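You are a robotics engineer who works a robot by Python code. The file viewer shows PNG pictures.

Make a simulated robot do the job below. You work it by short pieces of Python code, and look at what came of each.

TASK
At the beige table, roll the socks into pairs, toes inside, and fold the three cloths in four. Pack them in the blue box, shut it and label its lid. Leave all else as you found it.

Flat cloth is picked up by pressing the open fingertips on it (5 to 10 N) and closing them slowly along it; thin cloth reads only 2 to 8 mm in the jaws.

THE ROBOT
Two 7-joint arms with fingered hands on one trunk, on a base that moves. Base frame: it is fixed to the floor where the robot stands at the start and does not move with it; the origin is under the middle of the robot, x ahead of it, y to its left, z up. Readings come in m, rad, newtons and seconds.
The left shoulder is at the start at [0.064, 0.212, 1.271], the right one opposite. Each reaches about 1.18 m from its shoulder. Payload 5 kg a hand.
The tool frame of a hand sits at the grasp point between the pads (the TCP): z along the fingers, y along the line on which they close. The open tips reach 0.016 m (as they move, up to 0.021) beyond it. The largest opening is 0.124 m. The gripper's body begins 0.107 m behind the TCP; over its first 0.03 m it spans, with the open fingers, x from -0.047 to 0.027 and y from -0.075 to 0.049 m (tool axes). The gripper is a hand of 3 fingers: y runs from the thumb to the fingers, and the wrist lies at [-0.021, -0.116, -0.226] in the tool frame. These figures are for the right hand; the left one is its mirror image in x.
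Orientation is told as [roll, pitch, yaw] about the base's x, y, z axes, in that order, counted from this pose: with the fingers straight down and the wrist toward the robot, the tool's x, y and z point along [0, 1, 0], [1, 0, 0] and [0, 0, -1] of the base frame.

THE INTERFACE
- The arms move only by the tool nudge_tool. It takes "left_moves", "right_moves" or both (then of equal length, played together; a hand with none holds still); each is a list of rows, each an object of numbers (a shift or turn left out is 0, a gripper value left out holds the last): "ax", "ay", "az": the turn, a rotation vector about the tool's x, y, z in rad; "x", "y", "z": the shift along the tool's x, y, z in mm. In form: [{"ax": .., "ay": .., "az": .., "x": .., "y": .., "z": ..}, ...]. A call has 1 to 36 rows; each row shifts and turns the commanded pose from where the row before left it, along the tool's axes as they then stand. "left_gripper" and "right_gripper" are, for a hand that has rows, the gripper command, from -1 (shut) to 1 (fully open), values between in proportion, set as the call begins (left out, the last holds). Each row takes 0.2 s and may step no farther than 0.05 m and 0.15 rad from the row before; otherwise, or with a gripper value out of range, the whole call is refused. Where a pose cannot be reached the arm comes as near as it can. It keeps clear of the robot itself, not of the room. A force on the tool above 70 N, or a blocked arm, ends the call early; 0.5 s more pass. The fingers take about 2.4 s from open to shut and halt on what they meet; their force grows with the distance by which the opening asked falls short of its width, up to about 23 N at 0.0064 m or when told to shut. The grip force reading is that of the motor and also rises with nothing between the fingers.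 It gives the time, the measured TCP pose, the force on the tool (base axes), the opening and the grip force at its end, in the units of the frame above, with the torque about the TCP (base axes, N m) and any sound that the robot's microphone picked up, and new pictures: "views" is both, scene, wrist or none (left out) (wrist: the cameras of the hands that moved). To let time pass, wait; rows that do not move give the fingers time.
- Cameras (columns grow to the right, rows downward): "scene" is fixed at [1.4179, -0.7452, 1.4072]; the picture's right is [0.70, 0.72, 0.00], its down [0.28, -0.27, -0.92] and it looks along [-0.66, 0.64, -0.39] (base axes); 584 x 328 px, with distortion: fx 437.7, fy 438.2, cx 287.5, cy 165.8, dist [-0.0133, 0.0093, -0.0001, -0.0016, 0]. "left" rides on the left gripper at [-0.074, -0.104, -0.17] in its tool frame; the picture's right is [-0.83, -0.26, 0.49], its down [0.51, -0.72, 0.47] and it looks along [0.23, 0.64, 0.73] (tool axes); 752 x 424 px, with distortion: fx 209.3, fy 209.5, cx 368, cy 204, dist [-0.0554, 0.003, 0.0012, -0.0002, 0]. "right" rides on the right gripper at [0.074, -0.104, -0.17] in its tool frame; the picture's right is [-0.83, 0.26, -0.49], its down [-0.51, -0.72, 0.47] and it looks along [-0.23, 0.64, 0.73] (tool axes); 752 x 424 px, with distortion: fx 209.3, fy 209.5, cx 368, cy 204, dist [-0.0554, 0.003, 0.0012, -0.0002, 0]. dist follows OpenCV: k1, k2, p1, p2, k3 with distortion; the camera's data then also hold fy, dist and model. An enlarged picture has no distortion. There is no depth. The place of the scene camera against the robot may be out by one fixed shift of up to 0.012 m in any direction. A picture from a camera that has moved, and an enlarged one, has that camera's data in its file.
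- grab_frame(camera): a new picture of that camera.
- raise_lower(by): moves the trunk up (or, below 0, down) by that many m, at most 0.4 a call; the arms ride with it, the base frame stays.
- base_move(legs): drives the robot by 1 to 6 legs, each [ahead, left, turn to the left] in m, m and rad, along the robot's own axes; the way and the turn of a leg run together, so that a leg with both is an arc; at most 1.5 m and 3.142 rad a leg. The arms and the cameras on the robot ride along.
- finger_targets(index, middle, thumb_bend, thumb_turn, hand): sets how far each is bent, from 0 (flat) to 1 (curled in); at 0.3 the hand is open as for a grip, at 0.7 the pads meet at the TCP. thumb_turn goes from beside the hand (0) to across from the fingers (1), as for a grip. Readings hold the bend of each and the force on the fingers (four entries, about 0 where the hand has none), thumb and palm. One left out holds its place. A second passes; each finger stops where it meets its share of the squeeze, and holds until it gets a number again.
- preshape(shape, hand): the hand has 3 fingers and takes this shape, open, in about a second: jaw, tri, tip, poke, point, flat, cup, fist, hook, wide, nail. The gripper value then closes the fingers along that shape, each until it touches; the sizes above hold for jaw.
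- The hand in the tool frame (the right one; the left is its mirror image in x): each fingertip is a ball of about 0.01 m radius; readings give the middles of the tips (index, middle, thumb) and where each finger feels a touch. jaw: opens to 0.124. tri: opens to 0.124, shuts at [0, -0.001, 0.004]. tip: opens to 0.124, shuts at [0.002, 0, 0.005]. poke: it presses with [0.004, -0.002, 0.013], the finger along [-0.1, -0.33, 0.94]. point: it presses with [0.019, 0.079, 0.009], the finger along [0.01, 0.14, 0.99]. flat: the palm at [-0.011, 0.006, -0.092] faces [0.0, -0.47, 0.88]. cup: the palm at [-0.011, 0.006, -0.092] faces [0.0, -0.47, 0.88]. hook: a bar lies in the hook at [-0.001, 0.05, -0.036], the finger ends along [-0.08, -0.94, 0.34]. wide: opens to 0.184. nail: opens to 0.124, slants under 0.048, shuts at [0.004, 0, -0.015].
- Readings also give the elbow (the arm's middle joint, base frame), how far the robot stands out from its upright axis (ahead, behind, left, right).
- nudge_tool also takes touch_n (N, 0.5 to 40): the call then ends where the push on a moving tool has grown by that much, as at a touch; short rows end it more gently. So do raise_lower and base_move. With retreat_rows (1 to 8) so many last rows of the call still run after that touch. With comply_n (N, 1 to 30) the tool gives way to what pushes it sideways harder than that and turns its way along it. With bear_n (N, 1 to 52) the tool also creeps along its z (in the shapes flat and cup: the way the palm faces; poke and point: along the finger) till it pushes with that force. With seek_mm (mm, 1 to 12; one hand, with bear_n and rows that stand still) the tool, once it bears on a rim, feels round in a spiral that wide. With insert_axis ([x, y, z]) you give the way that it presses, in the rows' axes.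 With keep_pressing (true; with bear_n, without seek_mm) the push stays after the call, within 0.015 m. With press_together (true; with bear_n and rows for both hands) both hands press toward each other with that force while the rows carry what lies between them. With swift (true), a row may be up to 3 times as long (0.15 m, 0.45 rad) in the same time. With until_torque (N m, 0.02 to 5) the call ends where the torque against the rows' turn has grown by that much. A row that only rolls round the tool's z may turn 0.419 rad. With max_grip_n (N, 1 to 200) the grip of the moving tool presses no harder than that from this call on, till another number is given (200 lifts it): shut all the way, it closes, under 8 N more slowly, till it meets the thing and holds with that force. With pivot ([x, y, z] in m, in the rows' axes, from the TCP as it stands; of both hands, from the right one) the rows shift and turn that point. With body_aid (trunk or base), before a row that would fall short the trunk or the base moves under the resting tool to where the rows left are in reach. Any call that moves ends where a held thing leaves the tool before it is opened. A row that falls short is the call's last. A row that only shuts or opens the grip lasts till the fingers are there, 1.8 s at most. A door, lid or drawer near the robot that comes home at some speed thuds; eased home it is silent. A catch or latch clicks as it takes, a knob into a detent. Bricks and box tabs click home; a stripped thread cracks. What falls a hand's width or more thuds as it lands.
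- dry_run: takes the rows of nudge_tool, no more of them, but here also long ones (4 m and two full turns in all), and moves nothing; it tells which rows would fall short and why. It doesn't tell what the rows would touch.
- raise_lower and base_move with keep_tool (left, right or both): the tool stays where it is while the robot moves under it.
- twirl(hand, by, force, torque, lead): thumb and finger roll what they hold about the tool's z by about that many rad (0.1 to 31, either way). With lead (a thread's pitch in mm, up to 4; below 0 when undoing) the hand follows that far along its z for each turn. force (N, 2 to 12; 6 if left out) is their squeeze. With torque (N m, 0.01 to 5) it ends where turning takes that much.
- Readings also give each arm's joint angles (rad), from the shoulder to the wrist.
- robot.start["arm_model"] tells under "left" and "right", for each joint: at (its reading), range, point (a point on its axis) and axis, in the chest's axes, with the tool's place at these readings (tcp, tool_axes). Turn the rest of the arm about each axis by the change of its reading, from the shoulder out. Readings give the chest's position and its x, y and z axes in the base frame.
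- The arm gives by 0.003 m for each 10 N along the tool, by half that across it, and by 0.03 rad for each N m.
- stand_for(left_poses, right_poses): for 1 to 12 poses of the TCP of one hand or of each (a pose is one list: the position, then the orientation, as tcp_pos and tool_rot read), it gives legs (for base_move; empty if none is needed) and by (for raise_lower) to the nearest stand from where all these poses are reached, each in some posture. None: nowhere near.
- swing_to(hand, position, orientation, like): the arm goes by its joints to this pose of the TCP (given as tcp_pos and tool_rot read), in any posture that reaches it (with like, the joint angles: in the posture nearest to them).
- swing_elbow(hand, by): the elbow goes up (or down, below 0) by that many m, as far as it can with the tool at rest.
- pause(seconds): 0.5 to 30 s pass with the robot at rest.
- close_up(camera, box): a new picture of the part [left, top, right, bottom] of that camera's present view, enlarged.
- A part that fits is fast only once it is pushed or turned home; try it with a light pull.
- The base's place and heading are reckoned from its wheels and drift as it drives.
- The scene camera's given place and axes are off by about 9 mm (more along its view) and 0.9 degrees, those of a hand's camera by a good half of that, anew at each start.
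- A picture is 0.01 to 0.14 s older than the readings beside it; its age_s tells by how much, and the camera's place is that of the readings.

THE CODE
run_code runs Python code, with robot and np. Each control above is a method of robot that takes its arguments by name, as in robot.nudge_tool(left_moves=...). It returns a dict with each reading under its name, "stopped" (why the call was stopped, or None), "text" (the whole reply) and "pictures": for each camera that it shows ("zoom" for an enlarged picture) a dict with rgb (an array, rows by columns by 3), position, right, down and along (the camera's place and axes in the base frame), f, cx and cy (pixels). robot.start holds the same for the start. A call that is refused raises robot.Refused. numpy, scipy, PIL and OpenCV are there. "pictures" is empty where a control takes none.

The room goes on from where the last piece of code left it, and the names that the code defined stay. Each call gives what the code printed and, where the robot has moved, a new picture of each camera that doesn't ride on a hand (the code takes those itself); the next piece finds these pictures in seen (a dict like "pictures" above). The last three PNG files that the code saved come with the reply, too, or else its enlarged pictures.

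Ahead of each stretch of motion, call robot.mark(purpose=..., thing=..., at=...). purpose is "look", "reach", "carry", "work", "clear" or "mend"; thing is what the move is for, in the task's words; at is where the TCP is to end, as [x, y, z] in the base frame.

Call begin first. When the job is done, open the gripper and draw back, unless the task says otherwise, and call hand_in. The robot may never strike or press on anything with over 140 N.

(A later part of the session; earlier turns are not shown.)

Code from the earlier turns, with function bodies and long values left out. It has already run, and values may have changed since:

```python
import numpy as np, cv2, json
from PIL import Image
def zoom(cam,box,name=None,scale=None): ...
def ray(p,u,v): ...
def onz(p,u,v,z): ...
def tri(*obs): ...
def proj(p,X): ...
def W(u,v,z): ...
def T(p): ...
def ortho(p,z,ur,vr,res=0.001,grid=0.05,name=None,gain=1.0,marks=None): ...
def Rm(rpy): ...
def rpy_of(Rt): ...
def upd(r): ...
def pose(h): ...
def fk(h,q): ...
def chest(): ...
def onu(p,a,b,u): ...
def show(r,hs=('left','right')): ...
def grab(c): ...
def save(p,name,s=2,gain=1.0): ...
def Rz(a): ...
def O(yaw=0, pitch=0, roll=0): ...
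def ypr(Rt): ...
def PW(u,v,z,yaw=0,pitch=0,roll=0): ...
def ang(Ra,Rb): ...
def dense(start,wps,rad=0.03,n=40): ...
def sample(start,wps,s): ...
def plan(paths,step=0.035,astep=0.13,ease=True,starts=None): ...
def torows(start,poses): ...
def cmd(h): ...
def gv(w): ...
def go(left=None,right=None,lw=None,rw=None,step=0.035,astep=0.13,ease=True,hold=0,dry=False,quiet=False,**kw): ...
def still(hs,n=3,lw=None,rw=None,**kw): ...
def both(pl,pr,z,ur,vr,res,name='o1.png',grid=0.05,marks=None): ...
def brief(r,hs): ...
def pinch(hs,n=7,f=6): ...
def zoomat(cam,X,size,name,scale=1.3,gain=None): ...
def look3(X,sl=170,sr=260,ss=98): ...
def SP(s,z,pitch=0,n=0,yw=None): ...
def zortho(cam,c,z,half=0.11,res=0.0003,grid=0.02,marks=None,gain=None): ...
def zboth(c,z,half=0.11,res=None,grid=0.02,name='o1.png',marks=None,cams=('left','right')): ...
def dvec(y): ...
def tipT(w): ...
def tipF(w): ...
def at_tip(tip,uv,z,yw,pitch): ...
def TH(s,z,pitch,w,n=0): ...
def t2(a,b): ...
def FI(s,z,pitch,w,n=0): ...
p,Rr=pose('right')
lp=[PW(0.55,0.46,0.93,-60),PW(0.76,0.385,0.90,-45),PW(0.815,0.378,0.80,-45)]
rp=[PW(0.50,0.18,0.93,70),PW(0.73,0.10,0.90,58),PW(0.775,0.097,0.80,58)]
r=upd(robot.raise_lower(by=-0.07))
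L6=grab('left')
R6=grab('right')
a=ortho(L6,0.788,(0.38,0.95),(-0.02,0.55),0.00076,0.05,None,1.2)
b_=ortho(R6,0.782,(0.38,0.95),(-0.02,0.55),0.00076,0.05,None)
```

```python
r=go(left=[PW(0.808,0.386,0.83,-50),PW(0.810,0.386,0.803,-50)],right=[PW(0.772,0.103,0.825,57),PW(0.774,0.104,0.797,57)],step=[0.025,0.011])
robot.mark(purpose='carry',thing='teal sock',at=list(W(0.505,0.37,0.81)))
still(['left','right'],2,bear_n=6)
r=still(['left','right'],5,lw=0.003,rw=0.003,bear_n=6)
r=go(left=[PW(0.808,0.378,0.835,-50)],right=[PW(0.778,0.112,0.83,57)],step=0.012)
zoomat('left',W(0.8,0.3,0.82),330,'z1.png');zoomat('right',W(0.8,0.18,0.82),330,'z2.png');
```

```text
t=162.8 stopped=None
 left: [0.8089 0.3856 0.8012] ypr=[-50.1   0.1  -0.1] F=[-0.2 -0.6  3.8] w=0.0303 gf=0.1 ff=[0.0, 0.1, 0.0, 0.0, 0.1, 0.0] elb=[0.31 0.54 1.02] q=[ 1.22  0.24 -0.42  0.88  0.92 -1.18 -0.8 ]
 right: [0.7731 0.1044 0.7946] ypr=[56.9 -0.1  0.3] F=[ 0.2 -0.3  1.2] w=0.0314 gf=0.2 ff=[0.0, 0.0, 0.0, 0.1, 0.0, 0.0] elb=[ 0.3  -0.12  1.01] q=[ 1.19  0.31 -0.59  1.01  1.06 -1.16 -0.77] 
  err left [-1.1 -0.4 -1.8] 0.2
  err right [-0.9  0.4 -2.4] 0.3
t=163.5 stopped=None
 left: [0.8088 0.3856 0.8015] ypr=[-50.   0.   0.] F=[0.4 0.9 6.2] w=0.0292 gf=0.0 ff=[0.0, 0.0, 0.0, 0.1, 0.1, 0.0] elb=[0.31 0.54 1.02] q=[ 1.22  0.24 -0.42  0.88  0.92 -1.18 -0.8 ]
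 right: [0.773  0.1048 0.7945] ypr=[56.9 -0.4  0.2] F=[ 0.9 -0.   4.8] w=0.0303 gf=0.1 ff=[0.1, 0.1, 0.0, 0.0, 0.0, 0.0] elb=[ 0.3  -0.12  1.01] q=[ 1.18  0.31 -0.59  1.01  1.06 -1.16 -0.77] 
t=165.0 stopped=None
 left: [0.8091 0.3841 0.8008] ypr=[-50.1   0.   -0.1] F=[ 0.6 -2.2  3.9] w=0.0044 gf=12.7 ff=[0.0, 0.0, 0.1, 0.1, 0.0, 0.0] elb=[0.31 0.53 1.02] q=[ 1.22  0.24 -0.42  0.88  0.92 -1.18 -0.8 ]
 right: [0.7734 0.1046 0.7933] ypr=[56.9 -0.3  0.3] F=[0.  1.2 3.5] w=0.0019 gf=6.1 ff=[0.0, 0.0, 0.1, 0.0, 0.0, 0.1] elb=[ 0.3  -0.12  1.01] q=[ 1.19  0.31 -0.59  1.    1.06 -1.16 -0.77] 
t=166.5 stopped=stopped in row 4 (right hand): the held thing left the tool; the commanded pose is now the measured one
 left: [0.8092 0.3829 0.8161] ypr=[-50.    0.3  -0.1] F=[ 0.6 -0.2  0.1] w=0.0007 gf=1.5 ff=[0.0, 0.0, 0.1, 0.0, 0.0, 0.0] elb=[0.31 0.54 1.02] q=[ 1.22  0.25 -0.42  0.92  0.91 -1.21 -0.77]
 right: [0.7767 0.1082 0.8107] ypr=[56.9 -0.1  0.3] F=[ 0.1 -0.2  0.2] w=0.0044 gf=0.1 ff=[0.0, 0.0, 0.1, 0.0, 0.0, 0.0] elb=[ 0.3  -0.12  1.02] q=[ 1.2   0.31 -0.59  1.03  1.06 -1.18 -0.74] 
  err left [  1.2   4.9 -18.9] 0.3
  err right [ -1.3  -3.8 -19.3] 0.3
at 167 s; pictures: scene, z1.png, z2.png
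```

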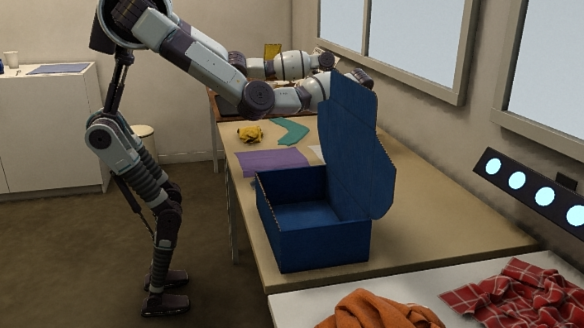

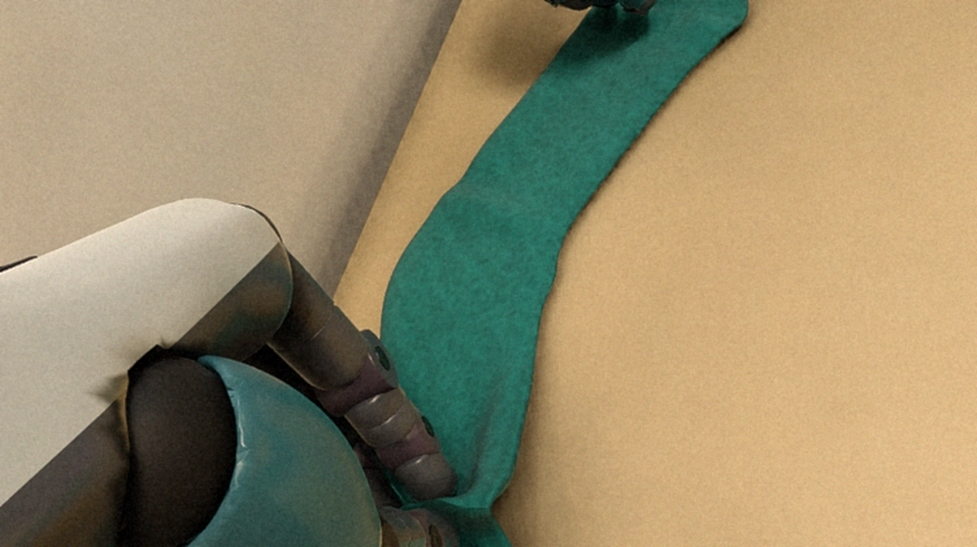

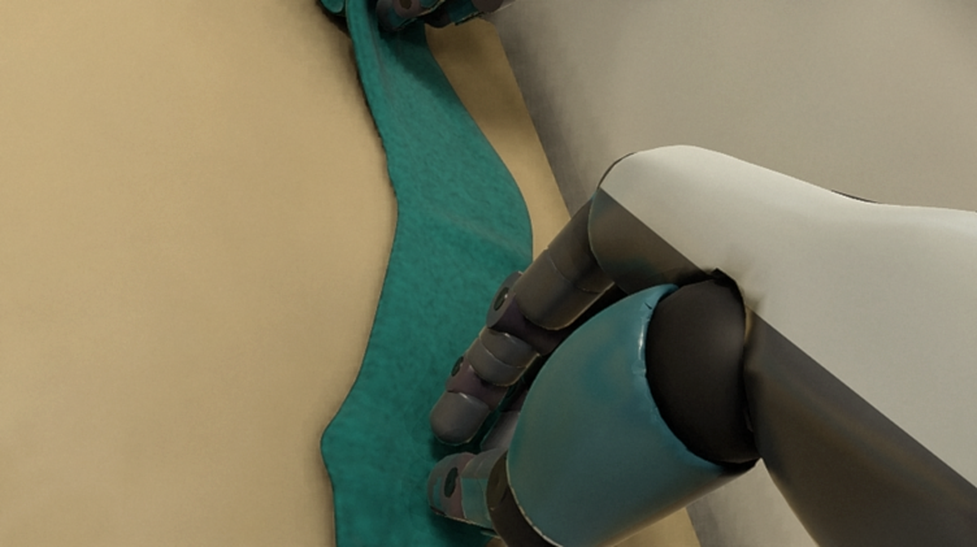

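```python
q=zoomat('right',W(0.77,0.11,0.785),260,None)
im=ortho(q,0.782,(0.68,0.86),(0.02,0.20),0.0003,0.02,'o1.png',1.1)
```

```text
at 167 s; pictures: o1.png
```

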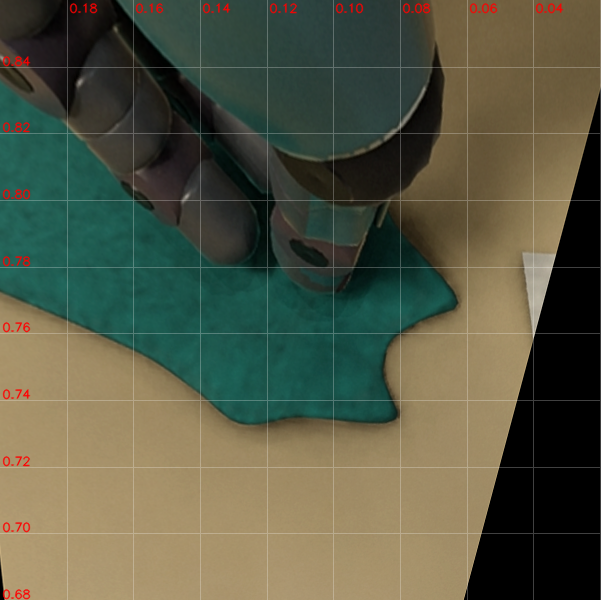

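```python
robot.mark(purpose='mend',thing='teal sock',at=list(W(0.777,0.124,0.795)))
pl=pose('left')
r=go(right=[PW(0.777,0.124,0.808,61),PW(0.777,0.124,0.797,61)],left=[pl,pl],rw=0.044,lw=0,step=[0.005,0.006],ease=False,quiet=True)
r=pinch(['right'],6,7)
robot.mark(purpose='carry',thing='teal sock',at=list(W(0.505,0.37,0.81)))
r=go(left=[PW(0.81,0.378,0.835,-52),PW(0.79,0.372,0.895,-56),PW(0.73,0.368,0.905,-60),PW(0.60,0.365,0.895,-63)],
     right=[PW(0.781,0.132,0.825,61),PW(0.765,0.135,0.889,60),PW(0.70,0.131,0.899,60),PW(0.57,0.127,0.889,58)],step=[0.012,0.022,0.03,0.03])
L5=grab('left');R5=grab('right')
save(L5,'l.png',1.6,1.2);save(R5,'r.png',1.6)
z=zoom('scene',[235,85,335,160],'z3.png',1.7)
```

```text
t=169.3 stopped=None
 right: [0.7768 0.1243 0.794 ] ypr=[60.9 -0.3  0.2] F=[ 0.  -0.4  7.7] w=0.0444 gf=0.0 ff=[0.0, 0.0, 0.0, 0.1, 0.0, 0.0] elb=[ 0.31 -0.1   1.02] q=[ 1.21  0.27 -0.6   0.95  1.08 -1.18 -0.85] 
t=171.0 stopped=None
 right: [0.7768 0.1254 0.7949] ypr=[60.9 -0.3  0.1] F=[1.  2.1 7.6] w=0.0019 gf=0.1 ff=[0.1, 0.1, 0.0, 0.0, 0.1, 0.0] elb=[ 0.31 -0.1   1.02] q=[ 1.22  0.27 -0.6   0.96  1.08 -1.18 -0.84] 
t=174.7 stopped=None
 left: [0.6002 0.3648 0.8937] ypr=[-62.9   0.1  -0.1] F=[ 0.4 -0.5 -0.8] w=0.0 gf=22.9 ff=[0.0, 0.0, 0.0, 0.0, 0.0, 0.0] elb=[0.19 0.63 0.95] q=[ 0.9   0.45 -0.37  1.71  1.02 -1.5  -0.58]
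 right: [0.5697 0.1257 0.8843] ypr=[58.2  0.2  0. ] F=[ 0.2  0.2 -0.4] w=0.0 gf=22.7 ff=[0.1, 0.1, 0.0, 0.0, 0.0, 0.1] elb=[ 0.18 -0.22  0.96] q=[ 0.9   0.54 -0.55  1.83  0.99 -1.36 -0.33] 
  err left [ 0.2 -0.2 -1.3] 0.2
  err right [-0.3 -1.3 -4.7] 0.3
at 177 s; pictures: scene, l.png, r.png, z3.png
```

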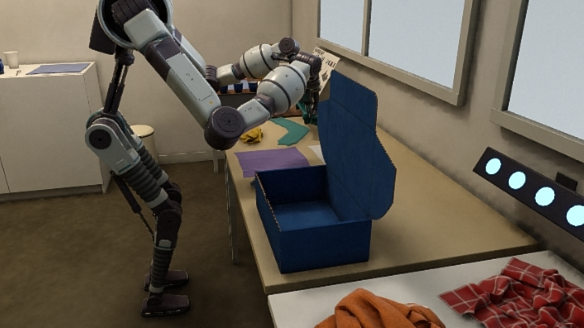

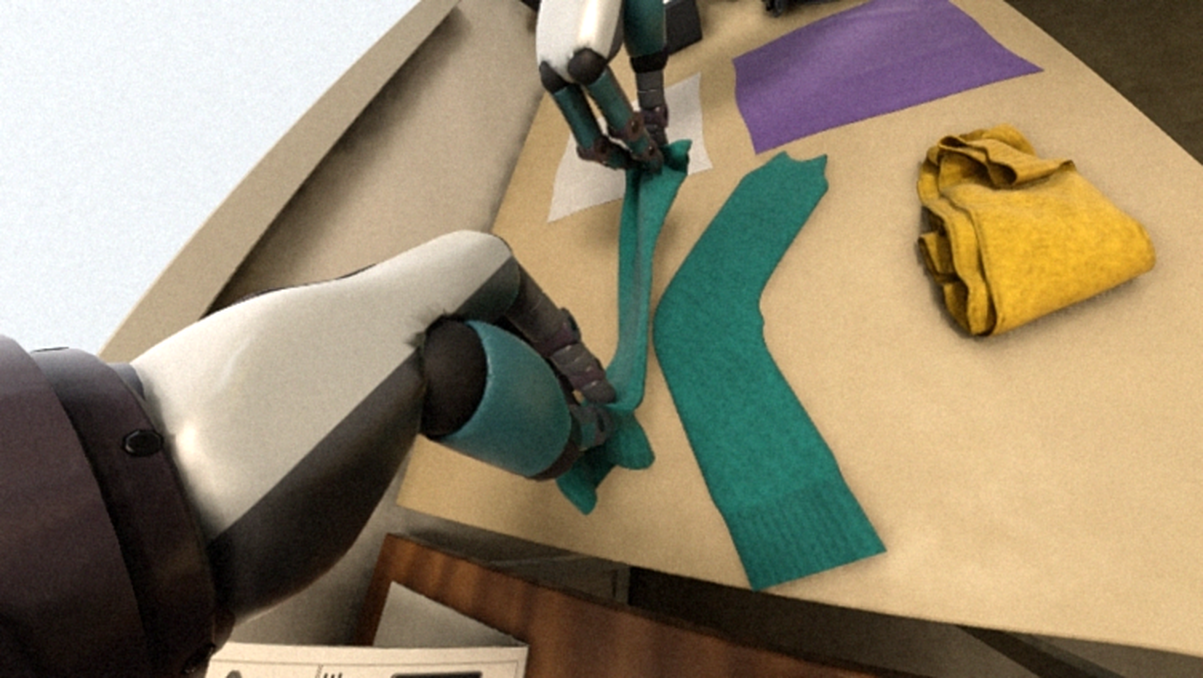

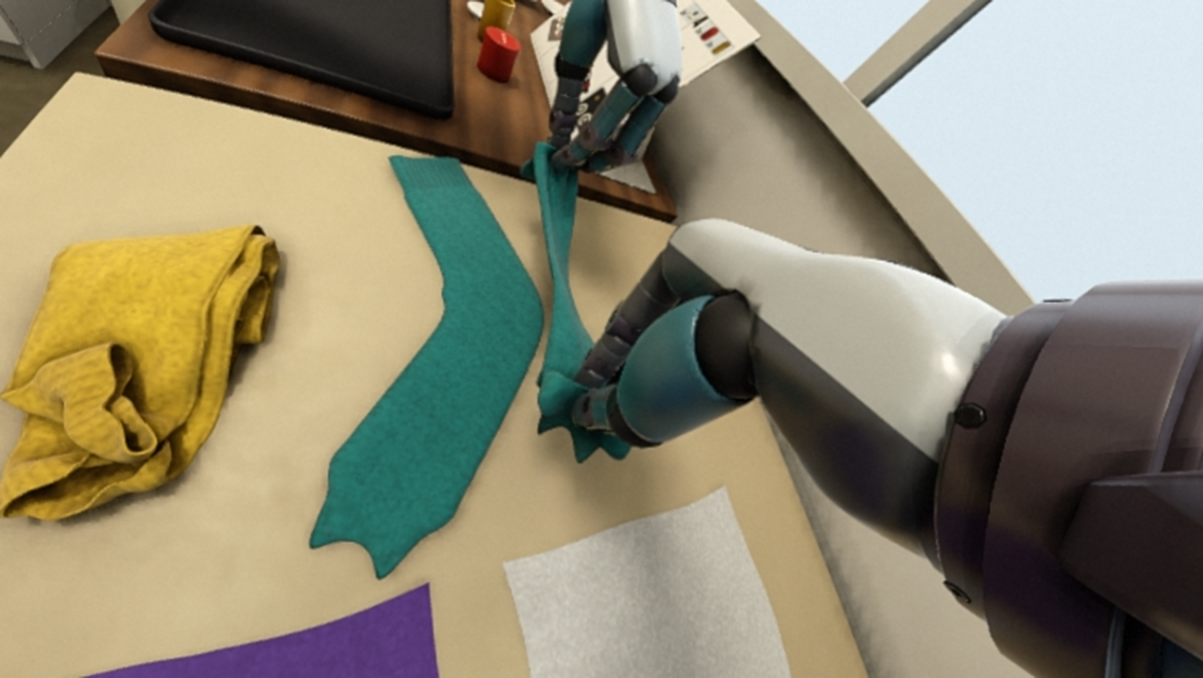

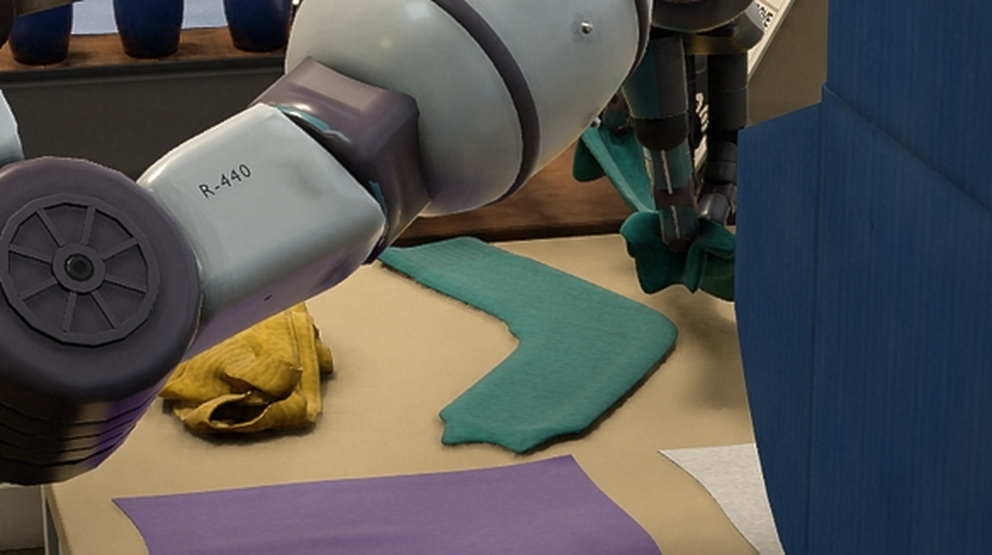

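```python
r=go(left=[PW(0.592,0.366,0.862,-64),PW(0.57,0.366,0.845,-65),PW(0.54,0.366,0.83,-66),PW(0.510,0.366,0.817,-66)],
     right=[PW(0.56,0.124,0.856,58),PW(0.537,0.123,0.839,58),PW(0.507,0.123,0.824,57),PW(0.477,0.123,0.811,57)],step=0.016)
zboth((0.52,0.25),0.787,0.22,grid=0.05)
z=zoom('scene',[255,100,335,160],'z3.png',1.7)
```

```text
t=182.5 stopped=None
 left: [0.5104 0.3667 0.8178] ypr=[-66.2  -0.    0.3] F=[ 0.3 -0.4 -0.7] w=0.0 gf=23.1 ff=[0.0, 0.0, 0.0, 0.0, 0.0, 0.1] elb=[0.1  0.66 0.91] q=[ 0.67  0.52 -0.36  1.86  1.01 -1.41 -0.63]
 right: [0.477  0.123  0.8112] ypr=[57.   0.1 -0.2] F=[0.4 0.1 0. ] w=0.0 gf=23.2 ff=[0.0, 0.0, 0.0, 0.0, 0.0, 0.1] elb=[ 0.09 -0.25  0.93] q=[ 0.67  0.62 -0.55  2.    0.89 -1.25 -0.27] 
  err left [0.4 0.7 0.8] 0.4
  err right [-0.   0.   0.2] 0.2
at 185 s; pictures: scene, o1.png, z3.png
```

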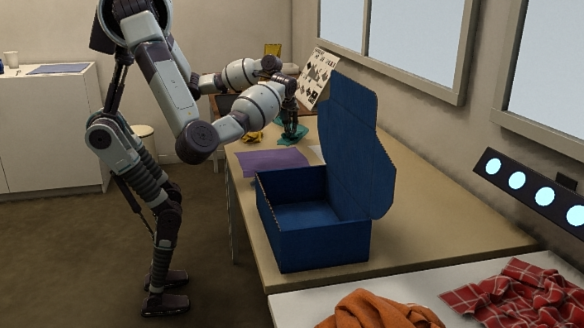

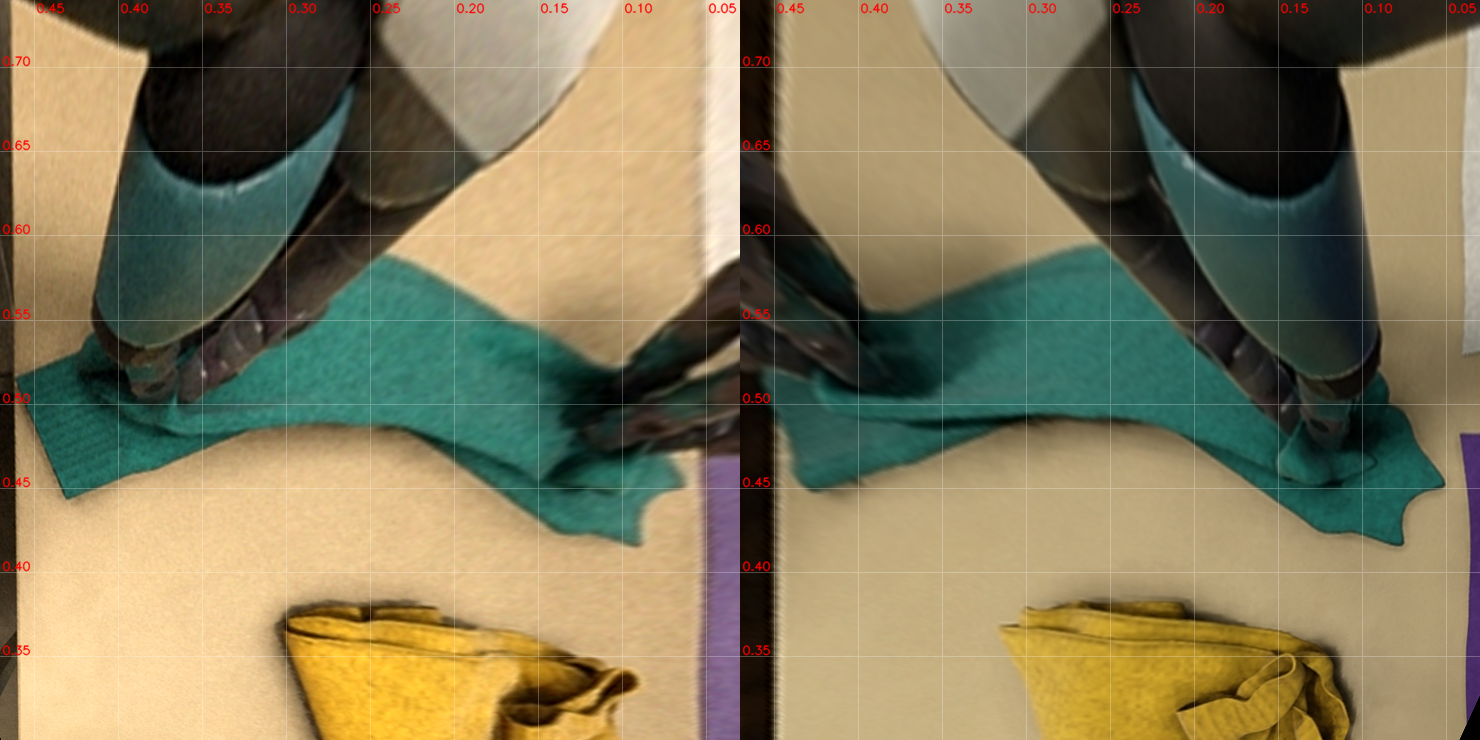

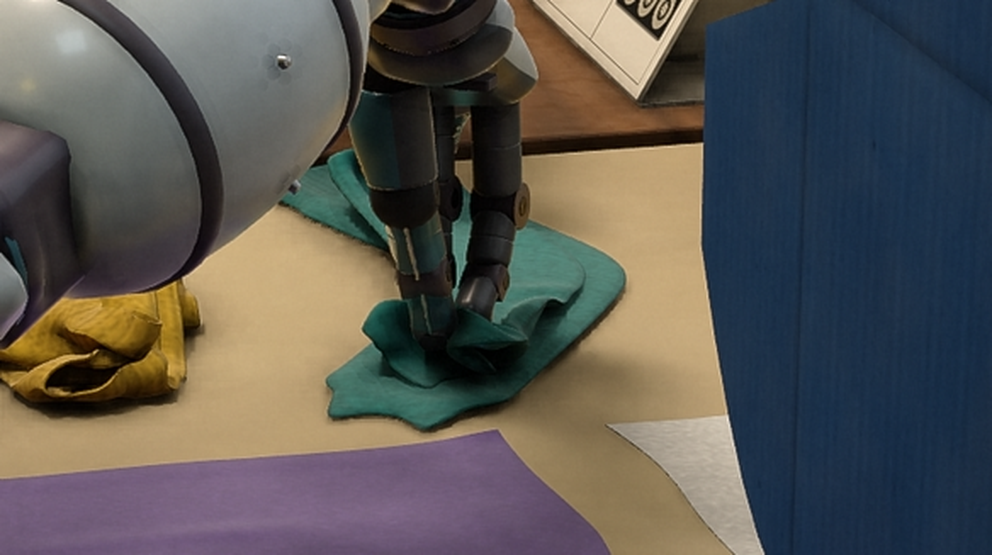

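```python
r=go(left=[PW(0.511,0.364,0.805,-66)],right=[PW(0.476,0.124,0.7985,57)],step=0.007,ease=False)
r=go(left=[PW(0.504,0.381,0.804,-66),PW(0.503,0.384,0.85,-66)],right=[PW(0.463,0.104,0.7975,57),PW(0.463,0.104,0.825,57)],step=[0.005,0.02],ease=False,lw=0.036,rw=0.05)
zboth((0.52,0.25),0.787,0.22,grid=0.05)
z=zoom('scene',[255,100,335,160],'z3.png',1.7)
zoomat('right',W(0.46,0.10,0.79),260,'z2.png');
```

```text
t=189.3 stopped=None
 left: [0.5112 0.364  0.8053] ypr=[-66.2  -0.    0.3] F=[ 0.2 -0.2  0.2] w=0.0 gf=22.7 ff=[0.1, 0.0, 0.0, 0.1, 0.1, 0.1] elb=[0.09 0.65 0.91] q=[ 0.67  0.51 -0.37  1.85  1.   -1.4  -0.65]
 right: [0.4761 0.1237 0.7996] ypr=[57.   0.1 -0.2] F=[-0.2  0.3  1.9] w=0.0 gf=23.3 ff=[0.0, 0.0, 0.0, 0.1, 0.0, 0.0] elb=[ 0.09 -0.25  0.93] q=[ 0.66  0.61 -0.56  1.98  0.88 -1.23 -0.29] 
  err left [0.2 0.  0.3] 0.4
  err right [ 0.1 -0.3  1.1] 0.3
t=191.5 stopped=None
 left: [0.503  0.3839 0.8488] ypr=[-65.9  -0.1  -0. ] F=[ 0.6 -0.5 -0.4] w=0.0366 gf=0.0 ff=[0.0, 0.0, 0.0, 0.0, 0.0, 0.1] elb=[0.1  0.68 0.92] q=[ 0.68  0.56 -0.33  1.91  1.06 -1.45 -0.6 ]
 right: [0.4622 0.1038 0.823 ] ypr=[57.   0.2  0.3] F=[ 0.2 -0.3 -0.1] w=0.0492 gf=0.0 ff=[0.1, 0.1, 0.0, 0.0, 0.0, 0.0] elb=[ 0.08 -0.27  0.94] q=[ 0.65  0.67 -0.52  2.04  0.93 -1.25 -0.27] 
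  err left [-0.  -0.1 -1.2] 0.1
  err right [-0.8 -0.2 -2. ] 0.4
at 191 s; pictures: scene, o1.png, z3.png, z2.png
```

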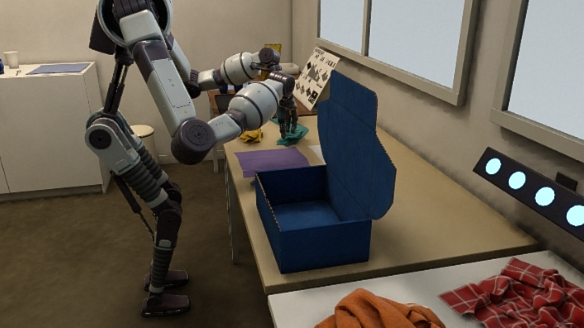

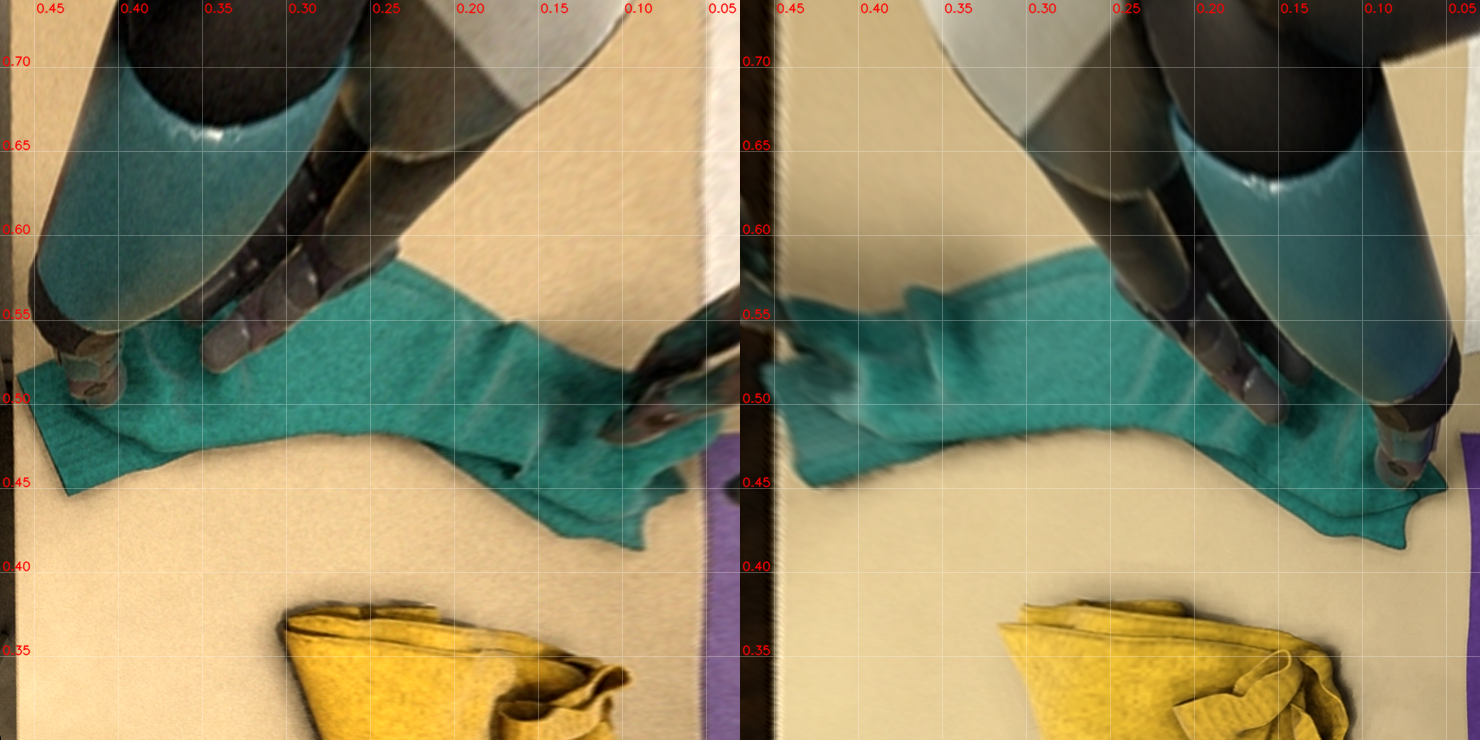

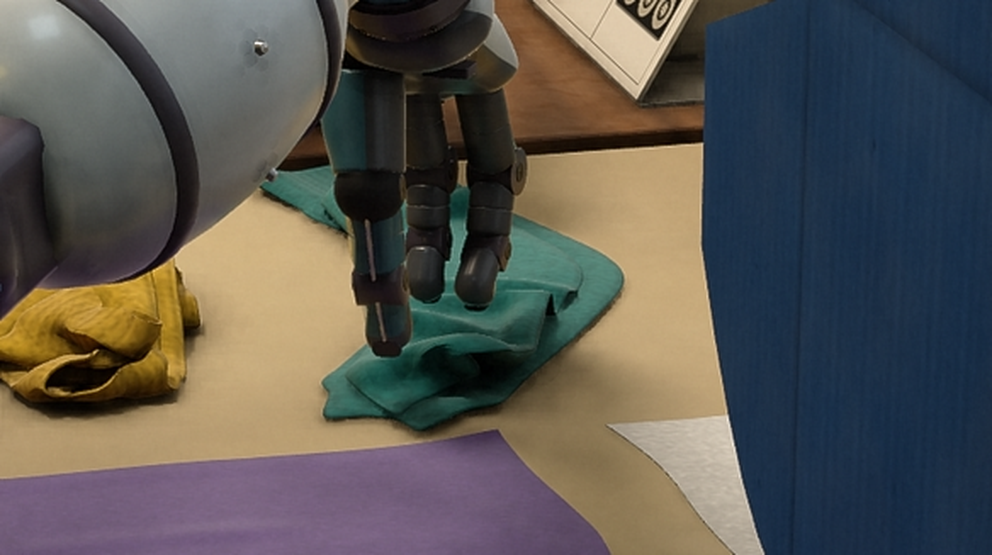

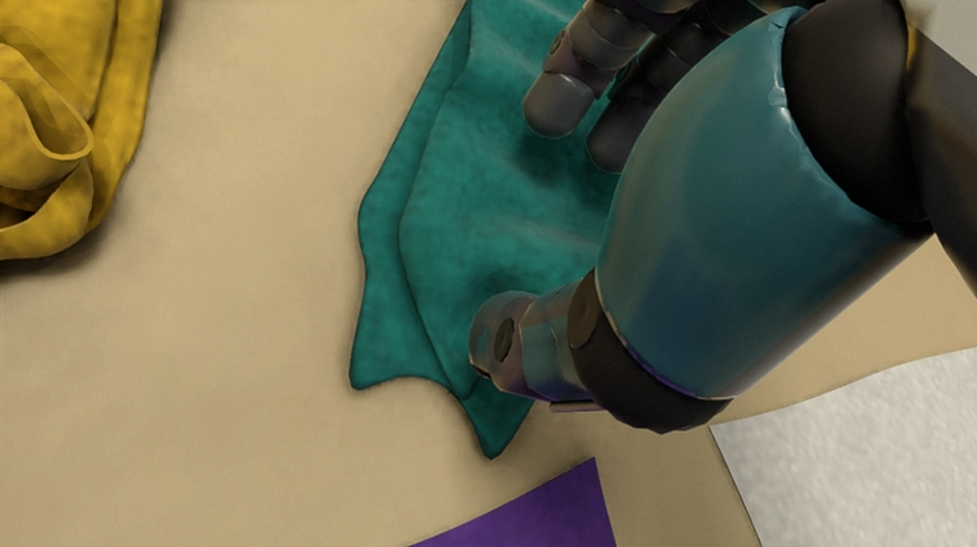

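```python
robot.mark(purpose='work',thing='teal socks',at=list(W(0.474,0.107,0.797)))
r=upd(robot.raise_lower(by=0.065,keep_tool='both')); brief(r,['right'])
A=np.array([0.474,0.107]); yaw=58
r=go(right=[SP(0,0.81),SP(0,0.7985)],rw=0.047,step=[0.012,0.006],ease=False,quiet=True)
r=pinch(['right'],6,7)
r=go(right=[SP(0.004,0.808,-20),SP(0.004,0.808,-47)],step=0.01,astep=0.12)
look3(W(0.475,0.11,0.80),130,240,60);
```

```text
t=193.2 stopped=None
 right: [0.4625 0.1039 0.8232] ypr=[57.   0.2  0.4] F=[0. 0. 0.] w=0.0503 gf=0.0 ff=[0.0, 0.0, 0.1, 0.0, 0.0, 0.0] elb=[ 0.06 -0.26  1.01] q=[ 0.48  0.63 -0.61  1.84  0.94 -1.12 -0.37] 
t=195.4 stopped=None
 right: [0.4746 0.1072 0.7962] ypr=[57.8 -0.4 -0.3] F=[-0.2 -0.1  7. ] w=0.0477 gf=0.1 ff=[0.0, 0.1, 0.0, 0.1, 0.0, 0.1] elb=[ 0.06 -0.25  1.  ] q=[ 0.48  0.61 -0.62  1.76  0.94 -1.07 -0.43] 
t=197.1 stopped=None
 right: [0.475  0.1073 0.7967] ypr=[57.8 -0.3 -0.3] F=[-0.1  0.3  7.2] w=0.0104 gf=0.0 ff=[0.0, 0.1, 0.1, 0.0, 0.1, 0.0] elb=[ 0.06 -0.25  1.  ] q=[ 0.49  0.61 -0.63  1.77  0.94 -1.08 -0.43] 
t=199.9 stopped=None
 right: [0.4759 0.11   0.8048] ypr=[ 58.3 -47.1   0. ] F=[1.1 0.3 3.4] w=0.0 gf=23.2 ff=[0.0, 0.1, 0.0, 0.1, 0.0, 0.0] elb=[-0.06 -0.19  0.94] q=[ 0.16  0.45 -0.24  1.59  1.95 -0.78 -1.58] 
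  err right [-0.2 -0.4 -3.2] 0.3
at 203 s; pictures: scene, z1.png, z2.png, z3.png
```

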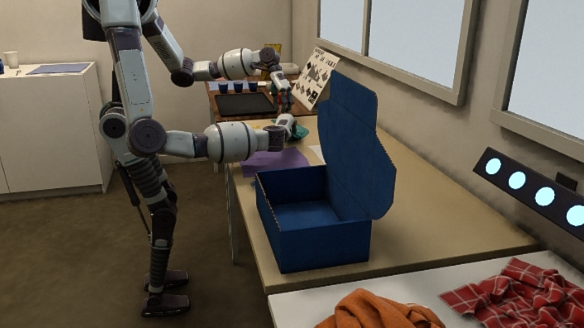

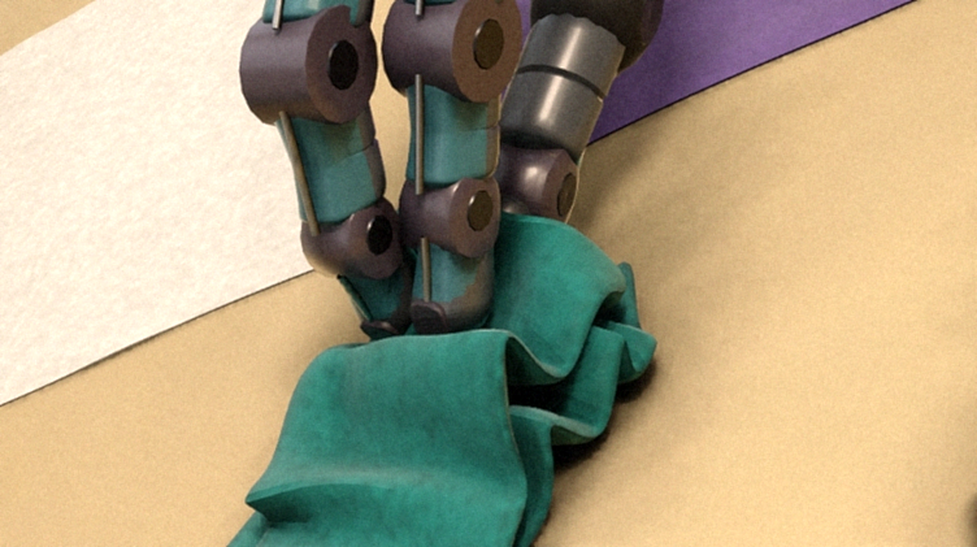

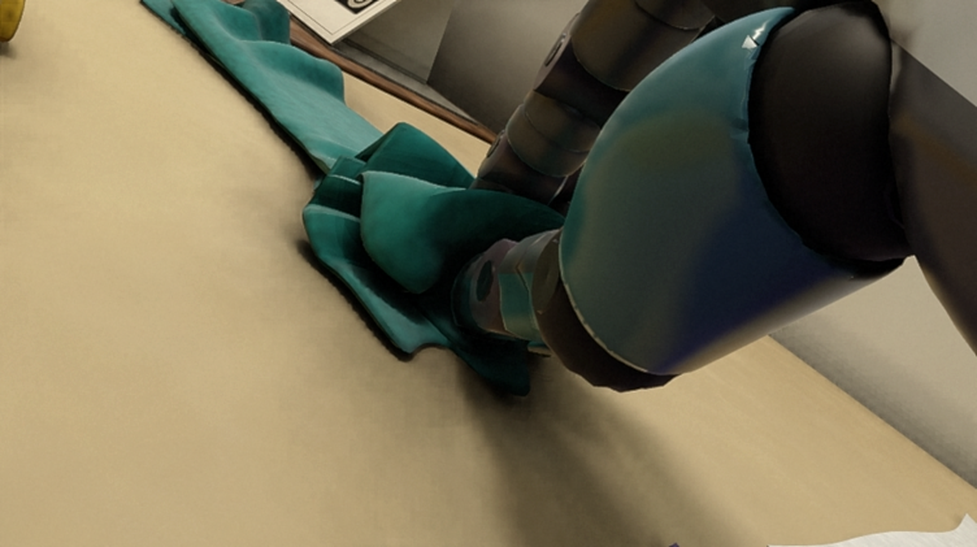

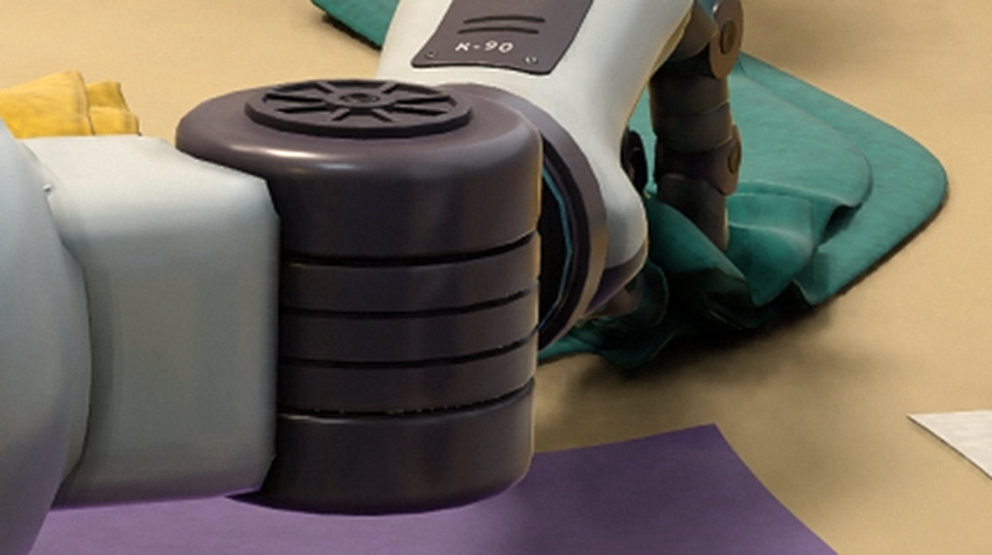

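```python
r=go(right=[SP(-0.014,0.8075,-47)],step=0.008,ease=False,quiet=True)
r=go(right=[TH(-0.05,0.793,-40,0.026),TH(-0.076,0.793,-14,0.026),TH(-0.07,0.83,-8,0.026),SP(0.0,0.85,0)],rw=0.026,step=[0.009,0.009,0.02,0.025],ease=False)
look3(W(0.465,0.10,0.795),130,240,60);
```

```text
t=210.5 stopped=None
 right: [0.4746 0.1069 0.8502] ypr=[57.5  0.   0.5] F=[ 0.4 -0.  -0.3] w=0.0244 gf=0.0 ff=[0.0, 0.1, 0.0, 0.1, 0.0, 0.0] elb=[ 0.08 -0.27  1.03] q=[ 0.56  0.66 -0.66  1.85  0.98 -1.12 -0.33] 
  err right [ 0.6 -0.1  0.2] 0.7
at 211 s; pictures: scene, z1.png, z2.png, z3.png
```

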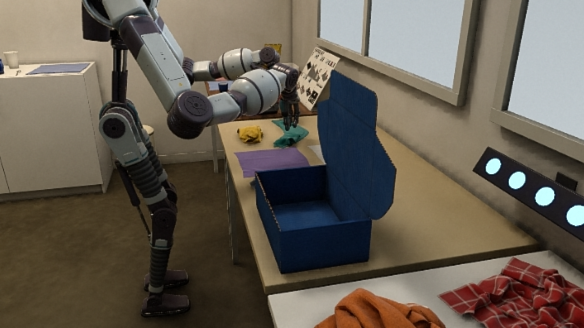

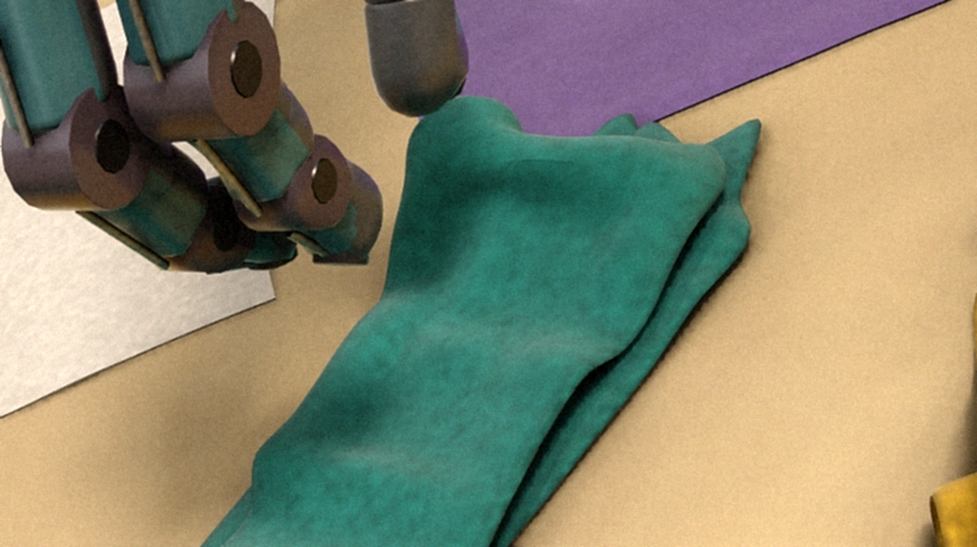

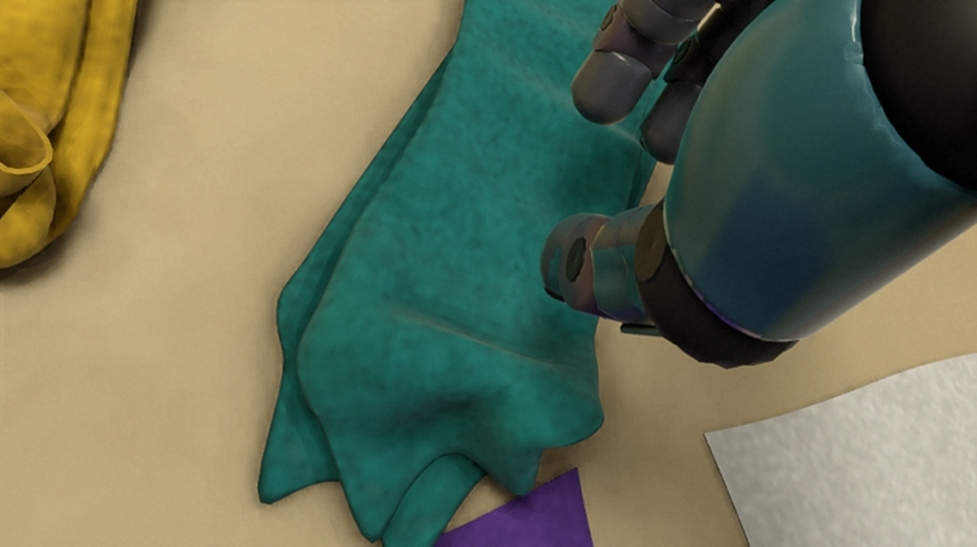

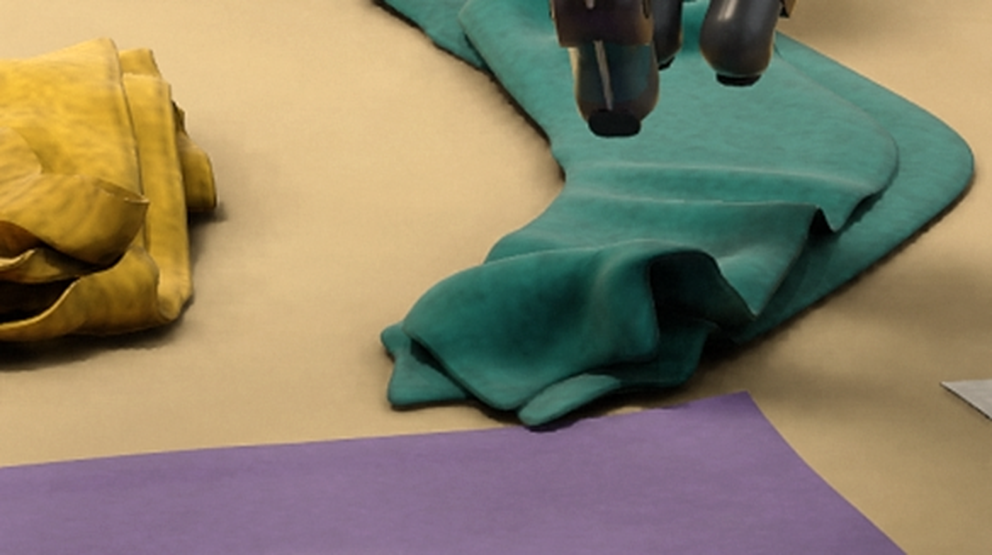

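```python
zboth((0.48,0.12),0.788,0.11)
```

```text
at 211 s; pictures: o1.png
```

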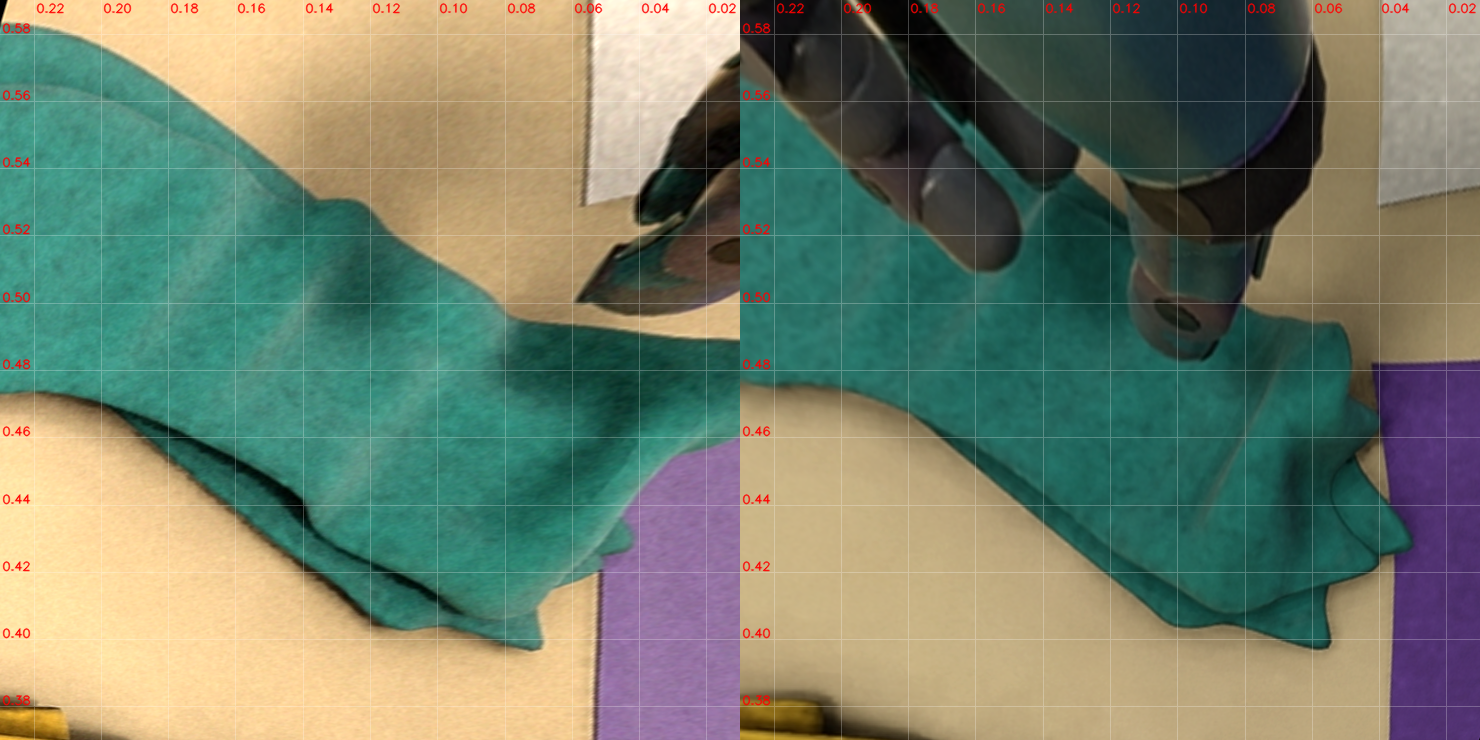

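```python
A=np.array([0.4465,0.0845]); yaw=55
r=go(right=[SP(0,0.822,-2),SP(0,0.798,-2)],rw=0.04,step=[0.02,0.011],quiet=True)
r=pinch(['right'],7,7)
r=go(right=[SP(0.008,0.822,10),SP(0.028,0.832,34),SP(0.05,0.817,52)],step=0.012,astep=0.12)
look3(W(0.475,0.125,0.805),130,240,60);
```

```text
t=213.6 stopped=None
 right: [0.4464 0.0845 0.7975] ypr=[55.4 -1.9 -0.3] F=[ 0.6 -0.5  6. ] w=0.0385 gf=0.1 ff=[0.0, 0.1, 0.0, 0.0, 0.0, 0.0] elb=[ 0.03 -0.29  1.02] q=[ 0.44  0.71 -0.64  1.85  0.95 -0.98 -0.35] 
t=215.6 stopped=None
 right: [0.4468 0.0854 0.7982] ypr=[55.4 -2.1 -0.4] F=[1.  1.5 7. ] w=0.0 gf=15.6 ff=[0.0, 0.0, 0.0, 0.1, 0.0, 0.1] elb=[ 0.03 -0.29  1.02] q=[ 0.44  0.71 -0.64  1.85  0.95 -0.98 -0.35] 
t=218.3 stopped=None
 right: [0.4756 0.1242 0.813 ] ypr=[55.2 52.3  0.4] F=[-1.2 -0.8 -1.8] w=0.0 gf=22.5 ff=[0.0, 0.0, 0.0, 0.1, 0.0, 0.0] elb=[ 0.24 -0.11  1.05] q=[ 0.92  0.31 -1.02  1.36  0.76 -1.87 -0.14] 
  err right [ 0.4 -1.3 -4. ] 0.4
at 218 s; pictures: scene, z1.png, z2.png, z3.png
```

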